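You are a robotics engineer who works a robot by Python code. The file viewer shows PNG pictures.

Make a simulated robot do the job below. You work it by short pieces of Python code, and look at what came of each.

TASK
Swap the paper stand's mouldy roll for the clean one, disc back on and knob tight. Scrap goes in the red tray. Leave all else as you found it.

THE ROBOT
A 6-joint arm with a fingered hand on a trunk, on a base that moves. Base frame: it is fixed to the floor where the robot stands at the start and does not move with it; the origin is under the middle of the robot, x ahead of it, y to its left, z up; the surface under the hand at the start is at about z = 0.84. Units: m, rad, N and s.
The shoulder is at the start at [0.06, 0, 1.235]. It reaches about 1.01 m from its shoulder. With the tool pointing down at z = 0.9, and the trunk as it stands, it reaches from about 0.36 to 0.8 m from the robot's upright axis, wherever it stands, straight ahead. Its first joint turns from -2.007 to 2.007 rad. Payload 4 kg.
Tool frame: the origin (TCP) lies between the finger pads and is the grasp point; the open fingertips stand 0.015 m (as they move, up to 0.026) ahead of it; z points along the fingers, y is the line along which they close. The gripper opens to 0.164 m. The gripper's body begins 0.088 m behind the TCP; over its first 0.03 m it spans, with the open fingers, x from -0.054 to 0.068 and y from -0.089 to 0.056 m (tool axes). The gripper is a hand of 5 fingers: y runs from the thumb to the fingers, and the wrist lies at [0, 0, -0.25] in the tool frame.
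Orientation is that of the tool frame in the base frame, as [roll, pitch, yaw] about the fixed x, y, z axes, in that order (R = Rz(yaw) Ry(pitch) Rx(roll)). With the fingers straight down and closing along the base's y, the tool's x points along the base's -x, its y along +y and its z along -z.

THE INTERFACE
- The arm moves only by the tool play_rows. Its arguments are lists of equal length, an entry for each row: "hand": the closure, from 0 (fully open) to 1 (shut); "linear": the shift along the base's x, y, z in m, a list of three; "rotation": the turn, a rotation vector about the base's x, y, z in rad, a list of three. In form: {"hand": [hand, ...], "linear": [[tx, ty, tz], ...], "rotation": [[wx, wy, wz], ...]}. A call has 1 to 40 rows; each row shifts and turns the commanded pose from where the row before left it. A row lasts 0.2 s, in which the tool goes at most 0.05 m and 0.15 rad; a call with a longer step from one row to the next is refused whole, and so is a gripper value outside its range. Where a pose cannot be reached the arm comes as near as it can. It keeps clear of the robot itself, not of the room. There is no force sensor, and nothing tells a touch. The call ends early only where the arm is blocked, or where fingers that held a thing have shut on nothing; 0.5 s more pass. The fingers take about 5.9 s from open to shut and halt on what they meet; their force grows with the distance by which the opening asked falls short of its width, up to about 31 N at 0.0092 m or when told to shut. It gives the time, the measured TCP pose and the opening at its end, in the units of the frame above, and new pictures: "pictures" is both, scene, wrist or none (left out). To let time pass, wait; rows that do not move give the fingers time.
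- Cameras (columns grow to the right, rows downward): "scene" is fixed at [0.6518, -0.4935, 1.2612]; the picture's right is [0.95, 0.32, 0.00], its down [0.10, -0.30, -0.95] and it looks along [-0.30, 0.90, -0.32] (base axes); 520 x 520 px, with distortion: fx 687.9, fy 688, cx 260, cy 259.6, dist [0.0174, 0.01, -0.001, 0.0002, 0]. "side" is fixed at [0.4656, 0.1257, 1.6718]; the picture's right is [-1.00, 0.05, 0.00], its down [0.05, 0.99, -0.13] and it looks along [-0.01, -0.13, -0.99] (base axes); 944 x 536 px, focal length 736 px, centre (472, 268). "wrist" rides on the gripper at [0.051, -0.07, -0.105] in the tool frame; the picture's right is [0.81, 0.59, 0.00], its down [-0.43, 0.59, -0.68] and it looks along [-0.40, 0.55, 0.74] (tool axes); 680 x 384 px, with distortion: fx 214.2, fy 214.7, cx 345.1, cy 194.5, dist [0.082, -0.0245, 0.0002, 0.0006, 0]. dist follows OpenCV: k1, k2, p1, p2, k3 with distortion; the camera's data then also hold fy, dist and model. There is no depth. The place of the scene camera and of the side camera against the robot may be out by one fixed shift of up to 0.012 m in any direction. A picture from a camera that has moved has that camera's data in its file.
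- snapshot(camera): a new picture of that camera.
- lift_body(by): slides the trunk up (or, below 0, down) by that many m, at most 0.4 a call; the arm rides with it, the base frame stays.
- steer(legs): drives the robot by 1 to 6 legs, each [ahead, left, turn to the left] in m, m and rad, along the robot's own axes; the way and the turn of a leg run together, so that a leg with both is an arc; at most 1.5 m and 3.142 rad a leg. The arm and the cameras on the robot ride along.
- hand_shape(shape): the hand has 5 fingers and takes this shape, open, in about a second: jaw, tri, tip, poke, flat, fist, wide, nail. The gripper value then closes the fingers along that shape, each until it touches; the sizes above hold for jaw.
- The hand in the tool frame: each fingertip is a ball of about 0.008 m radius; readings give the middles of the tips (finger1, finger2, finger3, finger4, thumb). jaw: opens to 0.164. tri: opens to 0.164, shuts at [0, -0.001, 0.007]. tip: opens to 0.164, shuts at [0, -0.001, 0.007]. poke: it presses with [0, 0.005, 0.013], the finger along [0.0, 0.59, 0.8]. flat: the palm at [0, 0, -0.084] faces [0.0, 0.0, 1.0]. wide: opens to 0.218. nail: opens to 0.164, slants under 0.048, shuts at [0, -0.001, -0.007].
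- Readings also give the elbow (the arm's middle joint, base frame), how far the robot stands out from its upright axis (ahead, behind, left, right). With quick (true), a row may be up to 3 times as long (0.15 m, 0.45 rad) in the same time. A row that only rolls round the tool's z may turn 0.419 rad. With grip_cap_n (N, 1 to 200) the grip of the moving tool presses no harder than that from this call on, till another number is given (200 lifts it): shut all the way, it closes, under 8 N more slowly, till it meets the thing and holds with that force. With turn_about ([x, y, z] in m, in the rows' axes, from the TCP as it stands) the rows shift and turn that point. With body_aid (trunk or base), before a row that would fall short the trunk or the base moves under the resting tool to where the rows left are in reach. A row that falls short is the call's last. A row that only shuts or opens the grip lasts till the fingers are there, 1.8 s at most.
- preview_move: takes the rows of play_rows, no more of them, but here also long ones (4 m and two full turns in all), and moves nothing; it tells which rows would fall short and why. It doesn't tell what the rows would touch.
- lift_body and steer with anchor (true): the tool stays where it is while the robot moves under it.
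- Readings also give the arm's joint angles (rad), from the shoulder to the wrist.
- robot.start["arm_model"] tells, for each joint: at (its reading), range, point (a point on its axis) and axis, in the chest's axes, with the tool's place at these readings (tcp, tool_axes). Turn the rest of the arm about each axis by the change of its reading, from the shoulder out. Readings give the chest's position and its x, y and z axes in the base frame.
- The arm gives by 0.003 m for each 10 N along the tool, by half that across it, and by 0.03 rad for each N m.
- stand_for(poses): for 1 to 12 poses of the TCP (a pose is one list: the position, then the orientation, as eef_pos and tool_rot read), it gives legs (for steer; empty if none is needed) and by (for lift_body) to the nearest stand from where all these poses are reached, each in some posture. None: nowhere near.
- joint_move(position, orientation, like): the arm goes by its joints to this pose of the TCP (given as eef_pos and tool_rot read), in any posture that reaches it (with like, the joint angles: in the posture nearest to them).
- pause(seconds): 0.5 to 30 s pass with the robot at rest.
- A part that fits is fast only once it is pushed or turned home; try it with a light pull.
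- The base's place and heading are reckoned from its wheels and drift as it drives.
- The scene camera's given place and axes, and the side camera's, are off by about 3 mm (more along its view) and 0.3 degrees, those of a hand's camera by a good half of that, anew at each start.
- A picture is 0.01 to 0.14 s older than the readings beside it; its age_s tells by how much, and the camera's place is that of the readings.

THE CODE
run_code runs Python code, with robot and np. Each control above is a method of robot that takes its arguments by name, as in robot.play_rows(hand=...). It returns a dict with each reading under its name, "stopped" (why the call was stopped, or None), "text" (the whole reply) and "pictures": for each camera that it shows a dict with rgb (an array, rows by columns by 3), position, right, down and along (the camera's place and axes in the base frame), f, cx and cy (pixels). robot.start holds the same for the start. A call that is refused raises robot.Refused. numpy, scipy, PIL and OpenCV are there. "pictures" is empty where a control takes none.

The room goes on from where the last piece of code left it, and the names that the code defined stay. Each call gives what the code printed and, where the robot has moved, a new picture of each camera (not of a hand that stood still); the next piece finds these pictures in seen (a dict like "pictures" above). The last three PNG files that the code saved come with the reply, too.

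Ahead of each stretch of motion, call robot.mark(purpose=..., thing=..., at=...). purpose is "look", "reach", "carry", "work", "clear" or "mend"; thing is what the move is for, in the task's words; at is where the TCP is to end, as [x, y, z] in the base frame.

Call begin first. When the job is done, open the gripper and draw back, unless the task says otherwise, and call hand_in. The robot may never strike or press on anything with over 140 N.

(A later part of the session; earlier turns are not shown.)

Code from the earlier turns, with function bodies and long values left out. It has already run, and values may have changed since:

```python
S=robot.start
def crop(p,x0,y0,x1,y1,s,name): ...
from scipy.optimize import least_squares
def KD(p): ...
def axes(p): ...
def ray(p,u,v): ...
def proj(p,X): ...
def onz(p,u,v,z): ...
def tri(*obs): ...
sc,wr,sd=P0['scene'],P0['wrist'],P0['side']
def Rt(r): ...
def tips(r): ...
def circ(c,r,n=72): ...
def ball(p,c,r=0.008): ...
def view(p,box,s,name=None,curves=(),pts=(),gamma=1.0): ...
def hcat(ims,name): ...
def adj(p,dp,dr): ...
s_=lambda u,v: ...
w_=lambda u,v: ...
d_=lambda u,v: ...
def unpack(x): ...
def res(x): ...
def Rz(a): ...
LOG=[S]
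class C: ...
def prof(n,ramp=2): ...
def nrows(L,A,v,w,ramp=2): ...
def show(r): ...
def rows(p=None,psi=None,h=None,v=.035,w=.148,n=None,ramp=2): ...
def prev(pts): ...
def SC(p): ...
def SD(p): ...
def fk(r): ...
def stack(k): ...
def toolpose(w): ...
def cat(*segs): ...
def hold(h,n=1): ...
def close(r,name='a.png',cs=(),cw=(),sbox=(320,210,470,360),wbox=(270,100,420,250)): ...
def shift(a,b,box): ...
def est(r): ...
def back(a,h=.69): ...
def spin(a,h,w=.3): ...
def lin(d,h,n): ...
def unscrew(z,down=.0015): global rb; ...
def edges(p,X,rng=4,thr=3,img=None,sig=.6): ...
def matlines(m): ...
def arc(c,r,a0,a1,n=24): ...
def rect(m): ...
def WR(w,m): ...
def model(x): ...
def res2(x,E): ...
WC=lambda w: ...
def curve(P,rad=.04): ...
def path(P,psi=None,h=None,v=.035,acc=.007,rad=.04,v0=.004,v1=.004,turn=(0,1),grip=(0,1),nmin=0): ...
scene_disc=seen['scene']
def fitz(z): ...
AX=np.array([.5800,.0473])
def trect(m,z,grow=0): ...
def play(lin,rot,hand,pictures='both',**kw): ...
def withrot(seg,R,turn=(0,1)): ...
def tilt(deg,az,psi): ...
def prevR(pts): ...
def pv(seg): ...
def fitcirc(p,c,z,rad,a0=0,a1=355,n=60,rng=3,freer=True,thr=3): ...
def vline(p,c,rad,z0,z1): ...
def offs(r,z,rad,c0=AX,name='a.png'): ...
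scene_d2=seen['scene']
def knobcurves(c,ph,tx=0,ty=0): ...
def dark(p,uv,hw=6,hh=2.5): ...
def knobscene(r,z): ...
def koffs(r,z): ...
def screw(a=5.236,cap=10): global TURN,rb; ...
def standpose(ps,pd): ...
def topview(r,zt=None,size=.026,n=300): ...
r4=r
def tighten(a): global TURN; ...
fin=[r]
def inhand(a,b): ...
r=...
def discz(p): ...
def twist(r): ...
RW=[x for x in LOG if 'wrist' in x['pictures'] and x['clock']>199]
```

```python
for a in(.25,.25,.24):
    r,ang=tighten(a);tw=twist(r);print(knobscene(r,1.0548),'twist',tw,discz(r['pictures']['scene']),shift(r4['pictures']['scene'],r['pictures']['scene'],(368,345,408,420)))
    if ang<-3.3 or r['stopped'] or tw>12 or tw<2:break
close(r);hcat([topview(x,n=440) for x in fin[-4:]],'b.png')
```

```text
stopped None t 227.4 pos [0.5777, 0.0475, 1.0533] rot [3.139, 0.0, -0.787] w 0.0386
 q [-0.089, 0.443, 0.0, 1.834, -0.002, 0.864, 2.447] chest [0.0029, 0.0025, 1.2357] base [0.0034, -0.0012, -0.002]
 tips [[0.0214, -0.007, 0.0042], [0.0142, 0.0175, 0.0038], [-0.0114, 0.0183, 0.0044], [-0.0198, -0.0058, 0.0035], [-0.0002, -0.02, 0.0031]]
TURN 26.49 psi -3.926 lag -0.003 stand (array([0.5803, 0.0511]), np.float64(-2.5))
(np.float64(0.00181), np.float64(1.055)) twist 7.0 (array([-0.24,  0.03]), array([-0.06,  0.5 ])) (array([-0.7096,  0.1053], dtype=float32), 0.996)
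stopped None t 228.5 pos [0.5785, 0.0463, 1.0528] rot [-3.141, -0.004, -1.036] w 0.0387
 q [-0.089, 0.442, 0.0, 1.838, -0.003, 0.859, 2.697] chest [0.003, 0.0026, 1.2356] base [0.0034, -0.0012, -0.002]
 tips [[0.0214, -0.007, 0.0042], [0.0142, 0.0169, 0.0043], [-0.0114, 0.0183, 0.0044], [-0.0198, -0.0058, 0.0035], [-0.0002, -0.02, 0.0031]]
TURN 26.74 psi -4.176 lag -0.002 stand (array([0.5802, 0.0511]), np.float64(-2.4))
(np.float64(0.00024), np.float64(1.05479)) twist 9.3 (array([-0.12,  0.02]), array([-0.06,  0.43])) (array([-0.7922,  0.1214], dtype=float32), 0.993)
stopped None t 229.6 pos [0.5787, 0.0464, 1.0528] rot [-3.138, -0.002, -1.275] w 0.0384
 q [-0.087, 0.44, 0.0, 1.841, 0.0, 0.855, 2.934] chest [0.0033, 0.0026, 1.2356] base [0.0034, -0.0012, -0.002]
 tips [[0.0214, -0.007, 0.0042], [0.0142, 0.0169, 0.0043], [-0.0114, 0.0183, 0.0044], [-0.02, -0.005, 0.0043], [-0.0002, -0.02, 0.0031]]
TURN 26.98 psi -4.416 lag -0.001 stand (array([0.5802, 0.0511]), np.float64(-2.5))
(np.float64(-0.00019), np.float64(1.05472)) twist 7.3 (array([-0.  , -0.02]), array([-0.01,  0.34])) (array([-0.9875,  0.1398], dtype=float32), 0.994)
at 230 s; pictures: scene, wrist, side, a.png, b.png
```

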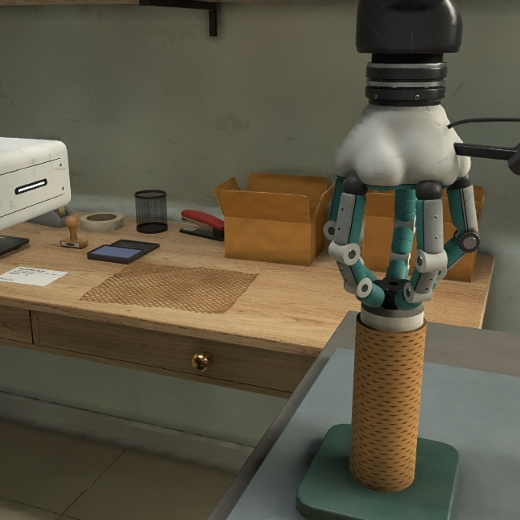

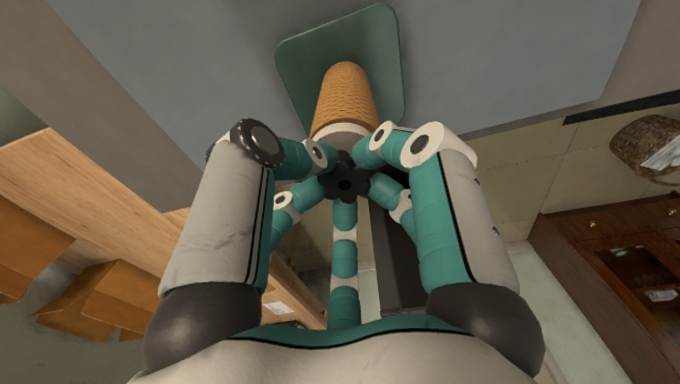

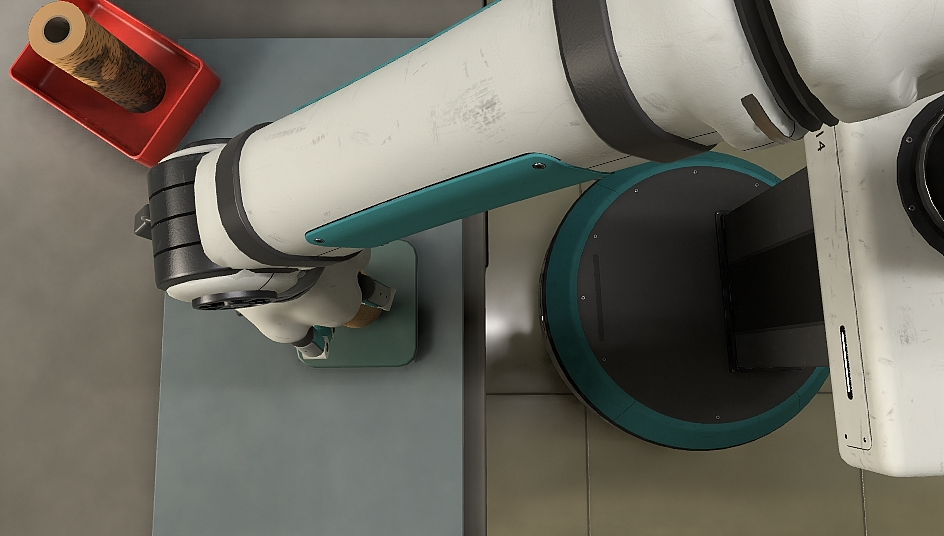

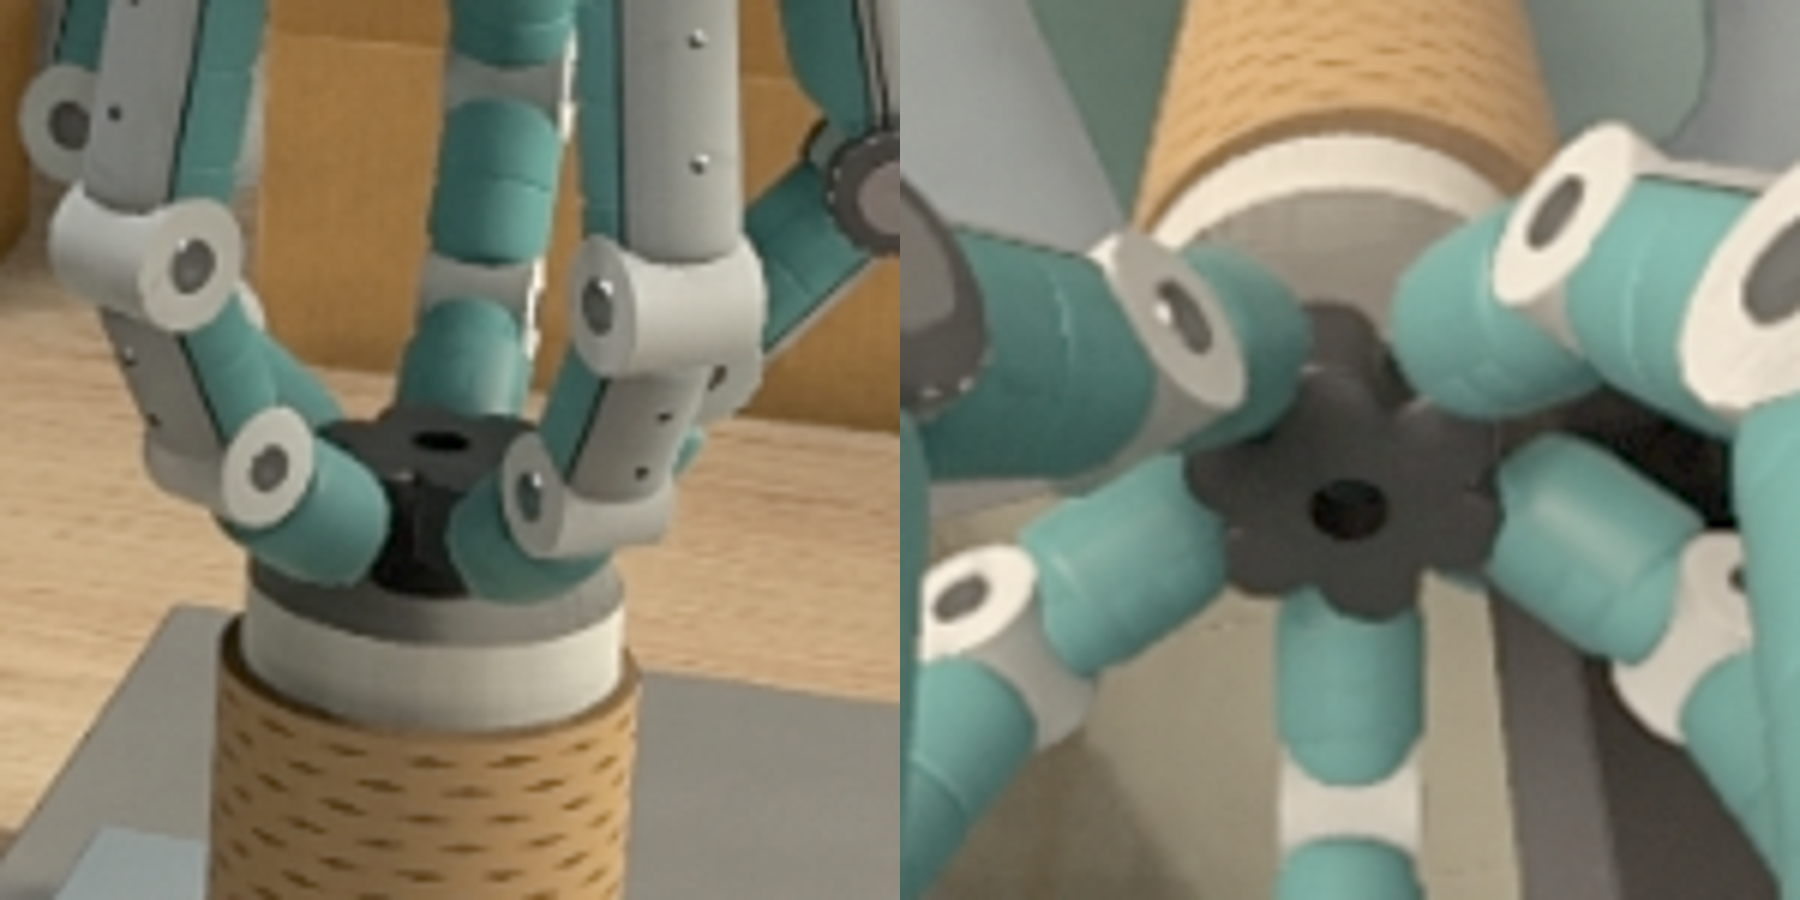

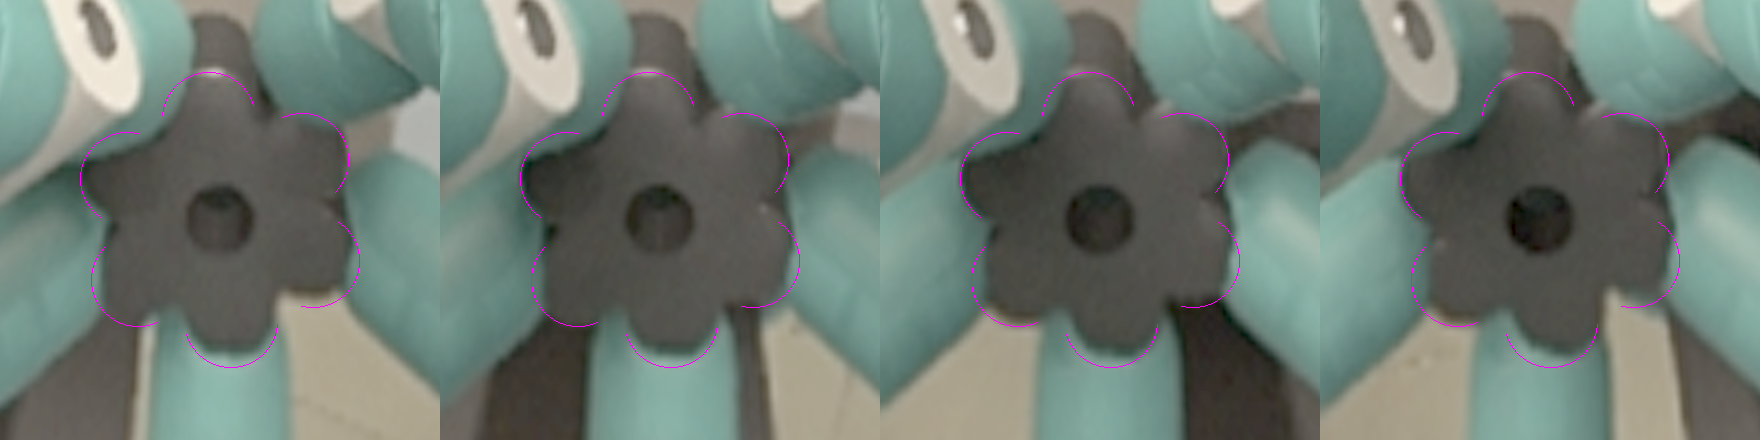

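```python
robot.mark(purpose='reach',thing='knob',at=[*AX,1.053])
rb=play(*cat(hold(.69),back(1.2)));print(est(rb),knobscene(rb,1.0548),twist(rb),(rb['tool_rot'][2]-np.pi-C.psi+np.pi)%(2*np.pi)-np.pi)
robot.mark(purpose='work',thing='knob',at=[*AX,1.053])
r=play(*cat(rows(C.p+[0,0,-.0005],None,.76,n=2),hold(.9),hold(.9,2)),grip_cap_n=31);fin=[r]
for a in(.25,.2):
    r,ang=tighten(a);print(twist(r))
    if ang<-3.3 or r['stopped']:break
close(r);hcat([topview(x,n=440) for x in [rb]+fin[-3:]],'b.png')
```

```text
stopped None t 231.9 pos [0.5789, 0.0463, 1.0549] rot [3.138, 0.002, -0.083] w 0.0517
 q [-0.087, 0.442, 0.0, 1.833, 0.0, 0.867, 1.742] chest [0.0025, 0.0023, 1.2357] base [0.0034, -0.0012, -0.002]
 tips [[0.0308, -0.0099, 0.0063], [0.0192, 0.0258, 0.0057], [-0.0186, 0.0259, 0.0061], [-0.0314, -0.0098, 0.0066], [-0.0006, -0.0327, 0.0059]]
[0.5787 0.0465 1.0554] (np.float64(6e-05), np.float64(1.05475)) 4.2 -0.00859265358979222
stopped None t 233.9 pos [0.5811, 0.0467, 1.0546] rot [3.137, 0.003, -0.084] w 0.0368
 q [-0.091, 0.443, 0.0, 1.833, -0.005, 0.866, 1.751] chest [0.003, 0.0022, 1.2356] base [0.0034, -0.0012, -0.002]
 tips [[0.0172, -0.0083, 0.003], [0.0127, 0.0183, 0.0038], [-0.0136, 0.0175, 0.0041], [-0.017, -0.0096, 0.0032], [0.0006, -0.0192, 0.0031]]
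stopped None t 235.3 pos [0.5779, 0.0494, 1.0534] rot [3.138, 0.001, -0.326] w 0.0361
 q [-0.091, 0.442, 0.0, 1.836, -0.002, 0.866, 1.99] chest [0.0012, 0.0021, 1.2343] base [0.0033, -0.0011, -0.002]
 tips [[0.0174, -0.0109, 0.0035], [0.0179, 0.0174, 0.0038], [-0.0128, 0.0128, 0.0021], [-0.0163, -0.0045, 0.0031], [-0.0001, -0.0169, 0.0031]]
TURN 27.23 psi -3.466 lag -0.002 stand (array([0.5802, 0.051 ]), np.float64(-2.4))
6.4
stopped None t 236.2 pos [0.5788, 0.0494, 1.0533] rot [3.139, 0.003, -0.519] w 0.0361
 q [-0.089, 0.445, 0.0, 1.831, 0.0, 0.869, 2.178] chest [0.0011, 0.0023, 1.2343] base [0.0034, -0.0012, -0.002]
 tips [[0.017, -0.0095, 0.0028], [0.0167, 0.0166, 0.004], [-0.0128, 0.0128, 0.0021], [-0.0153, -0.0067, 0.0027], [-0.0001, -0.0169, 0.0031]]
TURN 27.43 psi -3.666 lag 0.005 stand (array([0.5802, 0.051 ]), np.float64(-2.4))
7.6
at 236 s; pictures: scene, wrist, side, a.png, b.png
```

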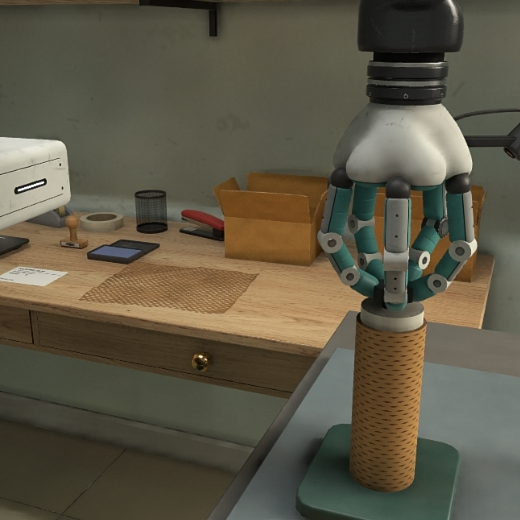

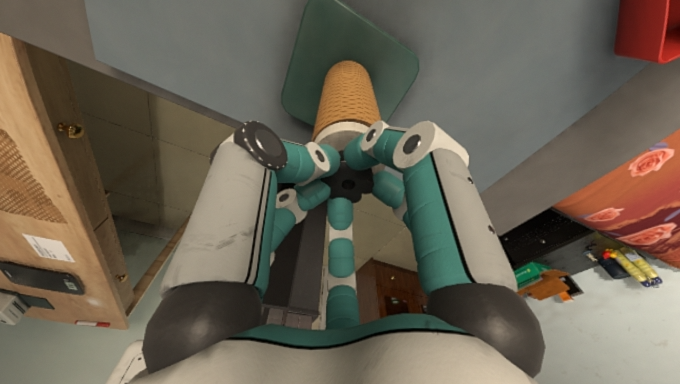

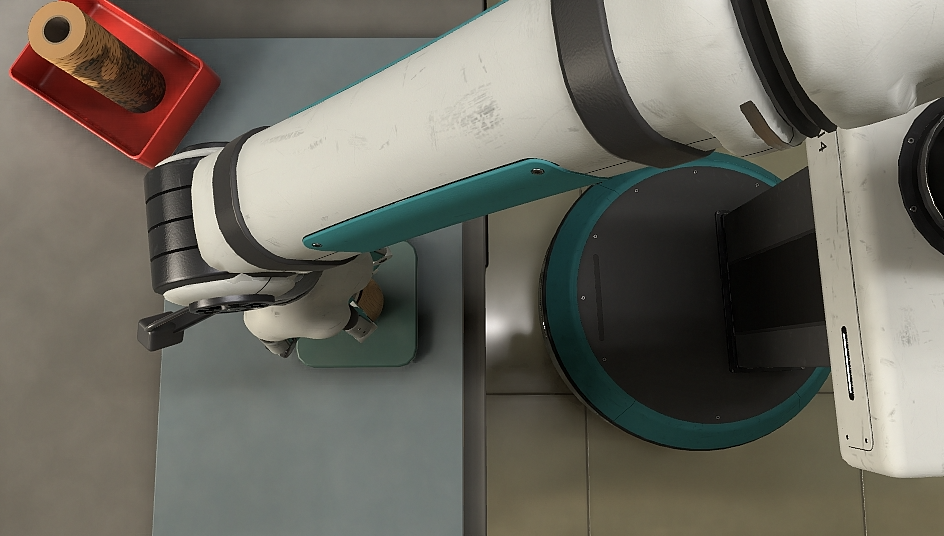

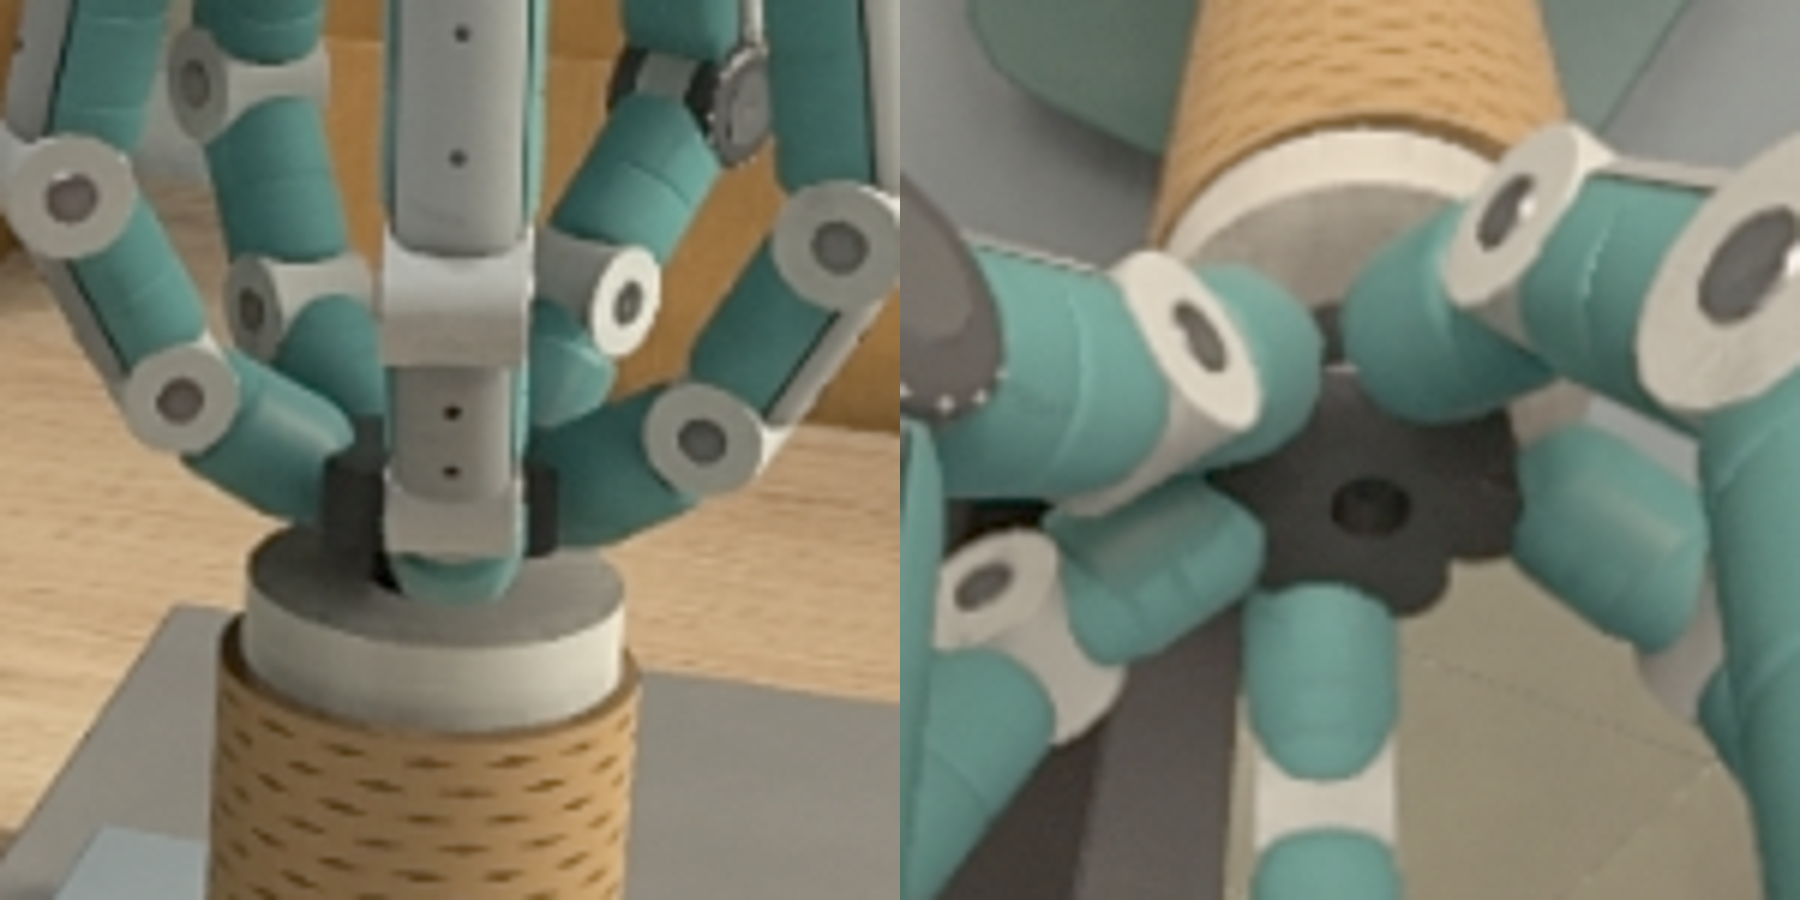

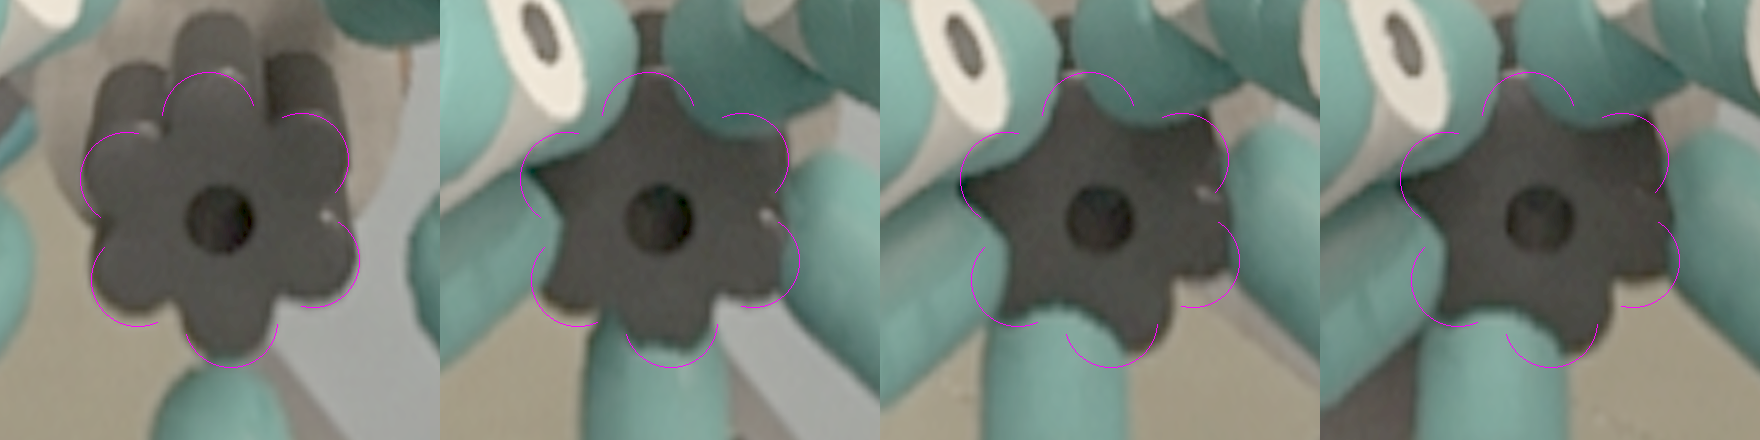

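```python
robot.mark(purpose='clear',thing='knob',at=[.50,.04,1.18])
r=play(*hold(.66),pictures='none');C.p=np.array(r['eef_pos'])
r=play(*path([(C.p[0],C.p[1],1.13),(.50,.04,1.18)],h=0,rad=.035,acc=.002,nmin=19))
rend=r
print('knob',knobscene(r,1.0546),'start',knobscene(S,1.055),'disc',discz(r['pictures']['scene']))
sd_=robot.snapshot(camera='side')['pictures']['side']
print('stand',standpose(r['pictures']['scene'],sd_),'tray',shift(sd,sd_,(130,120,200,175)))
hcat([view(x['pictures']['scene'],(290,260,470,520),4) for x in(S,r)],'a.png')
hcat([view(x['pictures']['scene'],(355,265,435,345),10,gamma=.6) for x in(S,r)],'b.png')
hcat([view(x,(0,0,240,190),3) for x in(sd,sd_)],'c.png')
```

```text
stopped None t 238.2 pos [0.5787, 0.0465, 1.0527] rot [3.139, 0.005, -0.535] w 0.0556
 q [-0.086, 0.447, 0.0, 1.829, 0.003, 0.869, 2.19] chest [0.0016, 0.0005, 1.2353] base [0.0034, -0.0012, -0.002]
 tips [[0.0339, -0.0114, 0.0068], [0.0207, 0.0276, 0.0065], [-0.0214, 0.0294, 0.0057], [-0.0336, -0.0107, 0.006], [0.0, -0.0354, 0.0069]]
stopped None t 242.5 pos [0.5006, 0.0392, 1.1797] rot [3.139, 0.001, -0.533] w 0.1357
 q [-0.087, 0.075, 0.0, 1.976, 0.002, 1.093, 2.192] chest [0.001, 0.0008, 1.2353] base [0.0034, -0.0012, -0.002]
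 tips [[0.0751, -0.0242, 0.0077], [0.0451, 0.0641, 0.0069], [-0.0461, 0.0636, 0.007], [-0.0745, -0.0244, 0.0066], [0.0, -0.0781, 0.0069]]
knob (np.float64(0.00034), np.float64(1.0547)) start (np.float64(0.00031), np.float64(1.05513)) disc (array([-0.14, -0.58]), array([0.14, 0.27]))
stand (array([0.5801, 0.0508]), np.float64(-2.9)) tray (array([-0.4095, -0.0722], dtype=float32), 0.963)
at 243 s; pictures: scene, wrist, side, a.png, b.png, c.png
```

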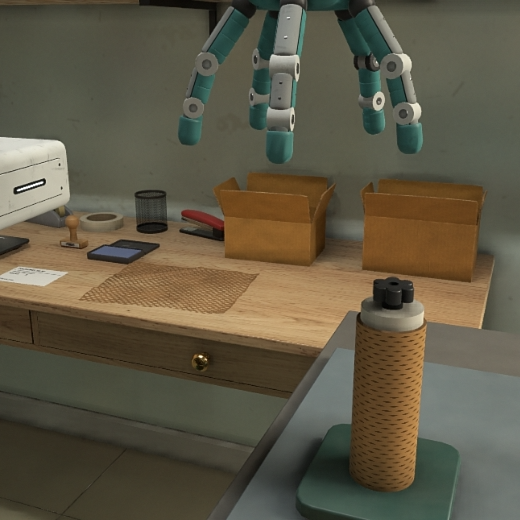

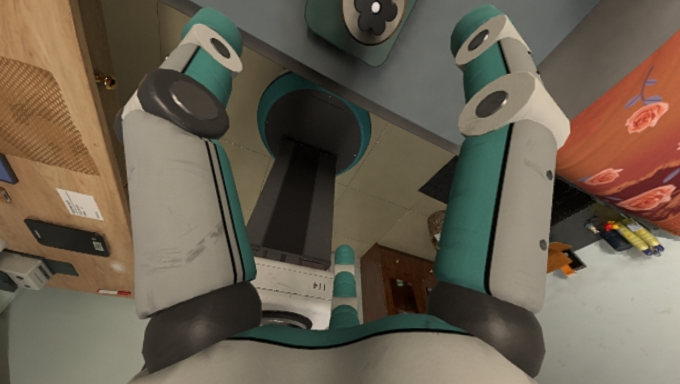

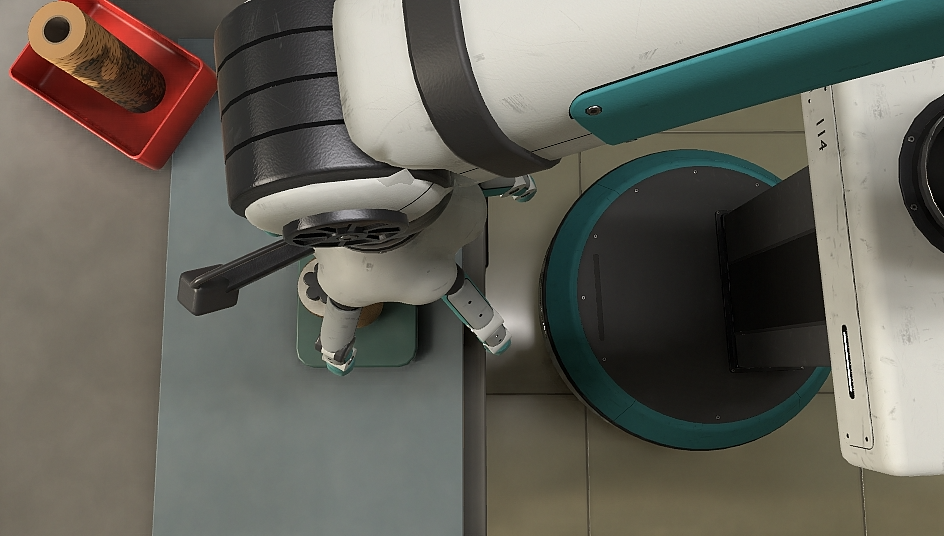

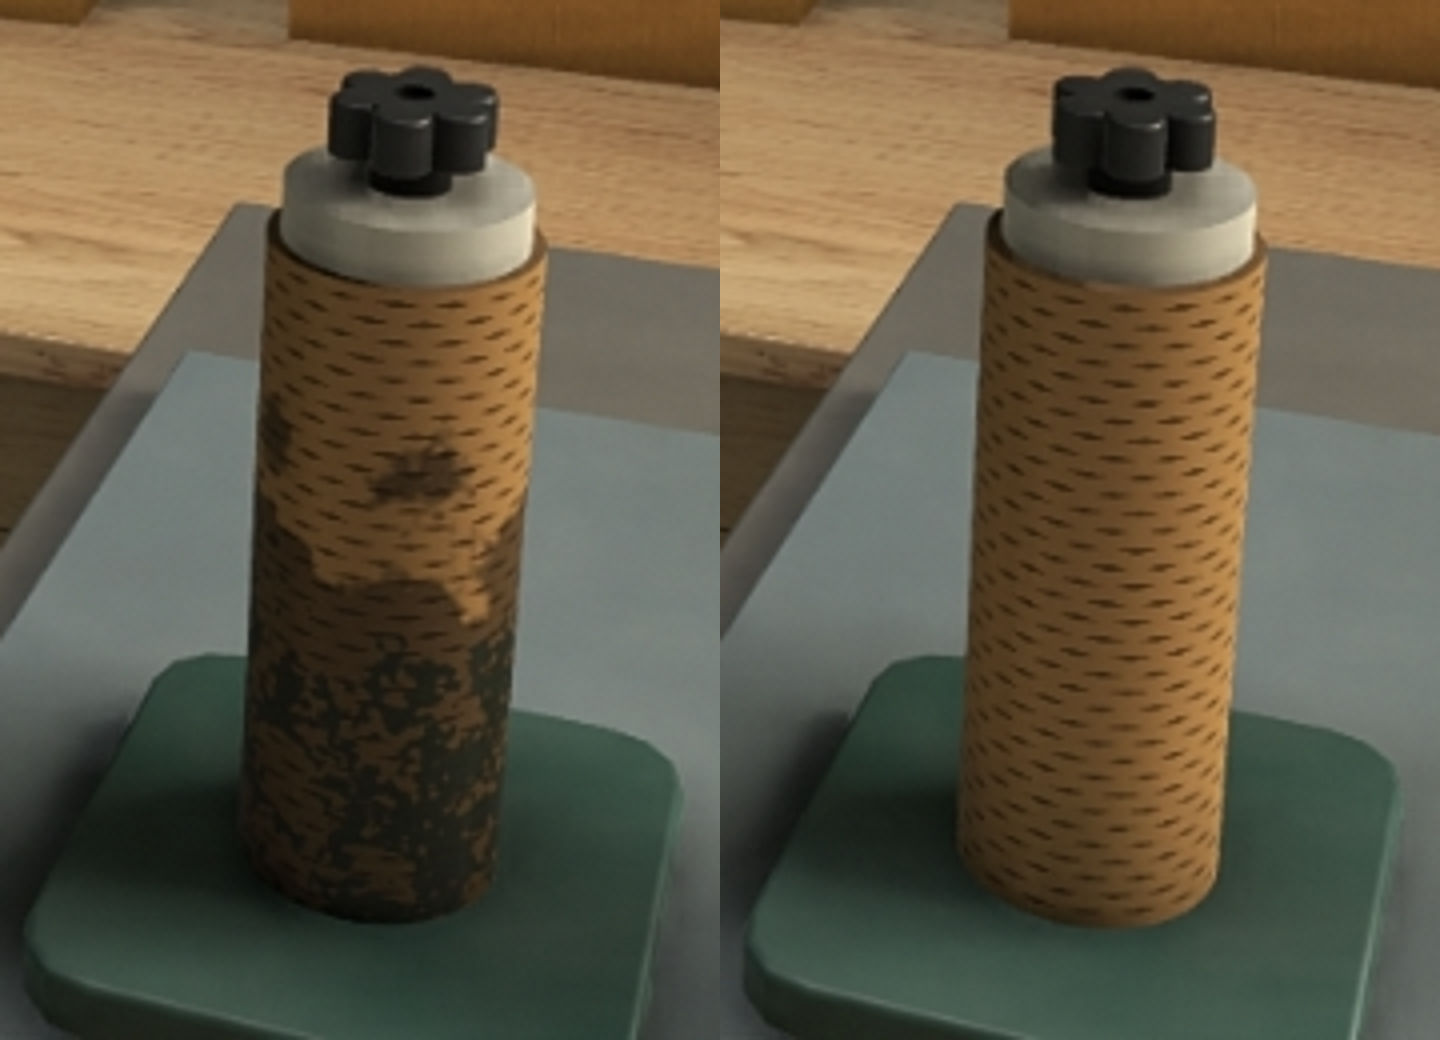

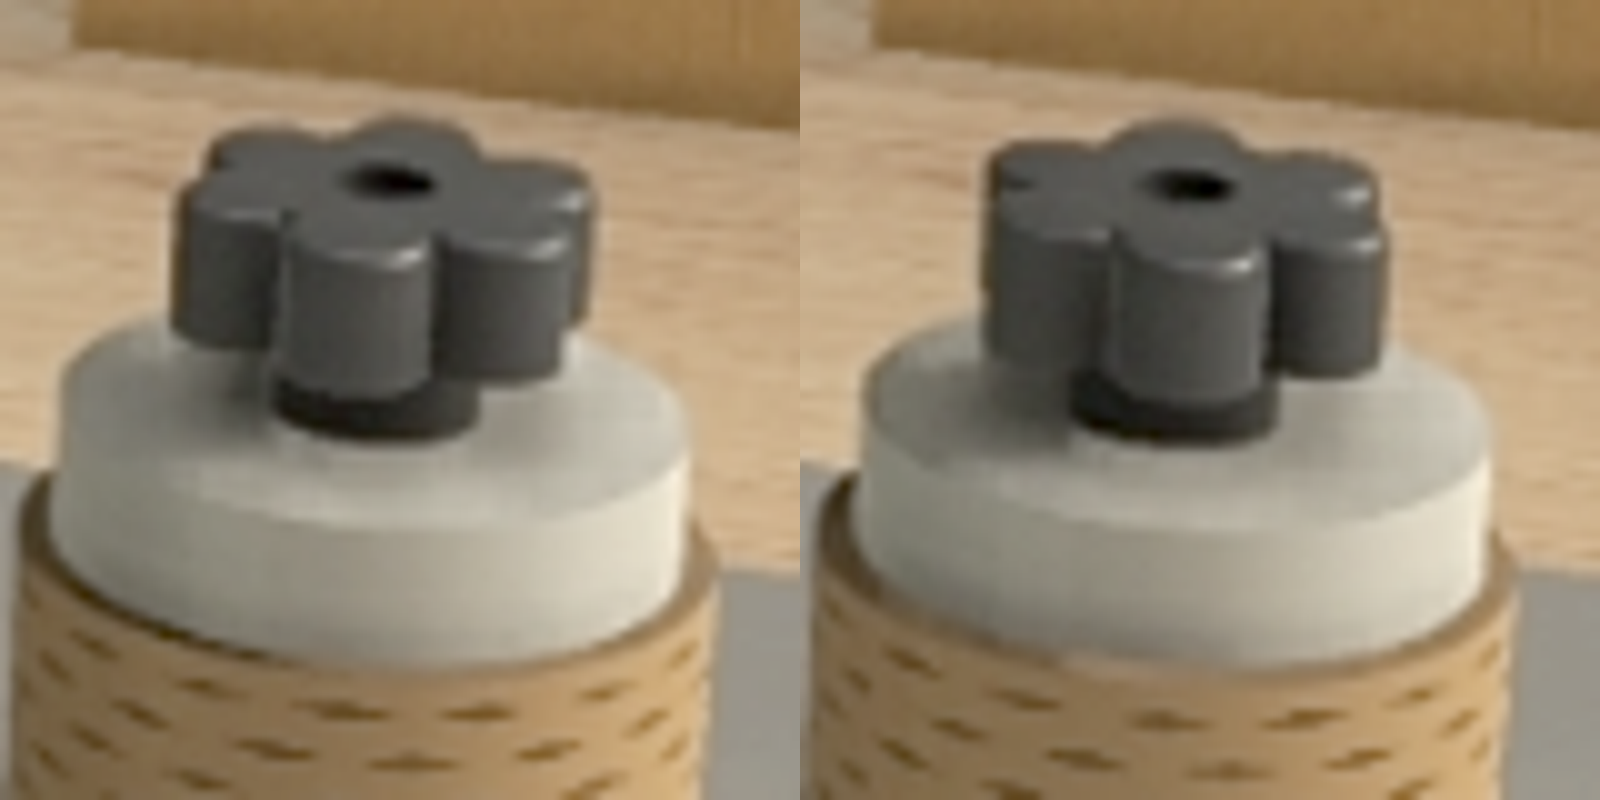

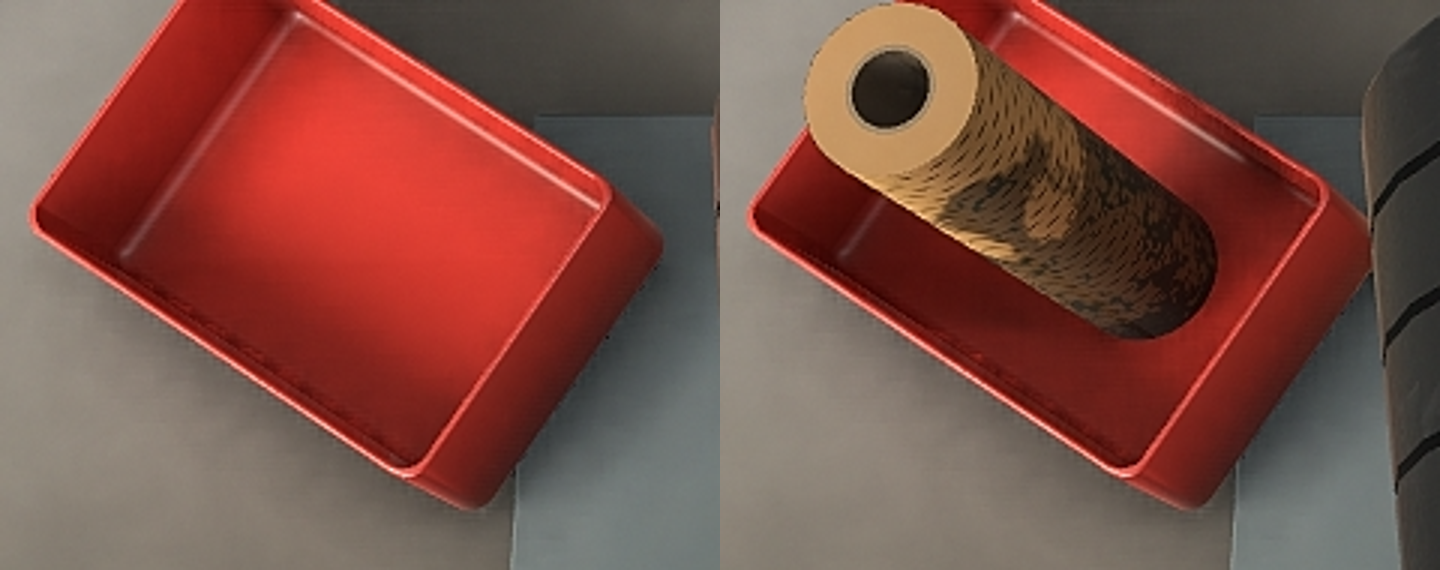

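Request:
hand_in()

```text
Handed in.
```

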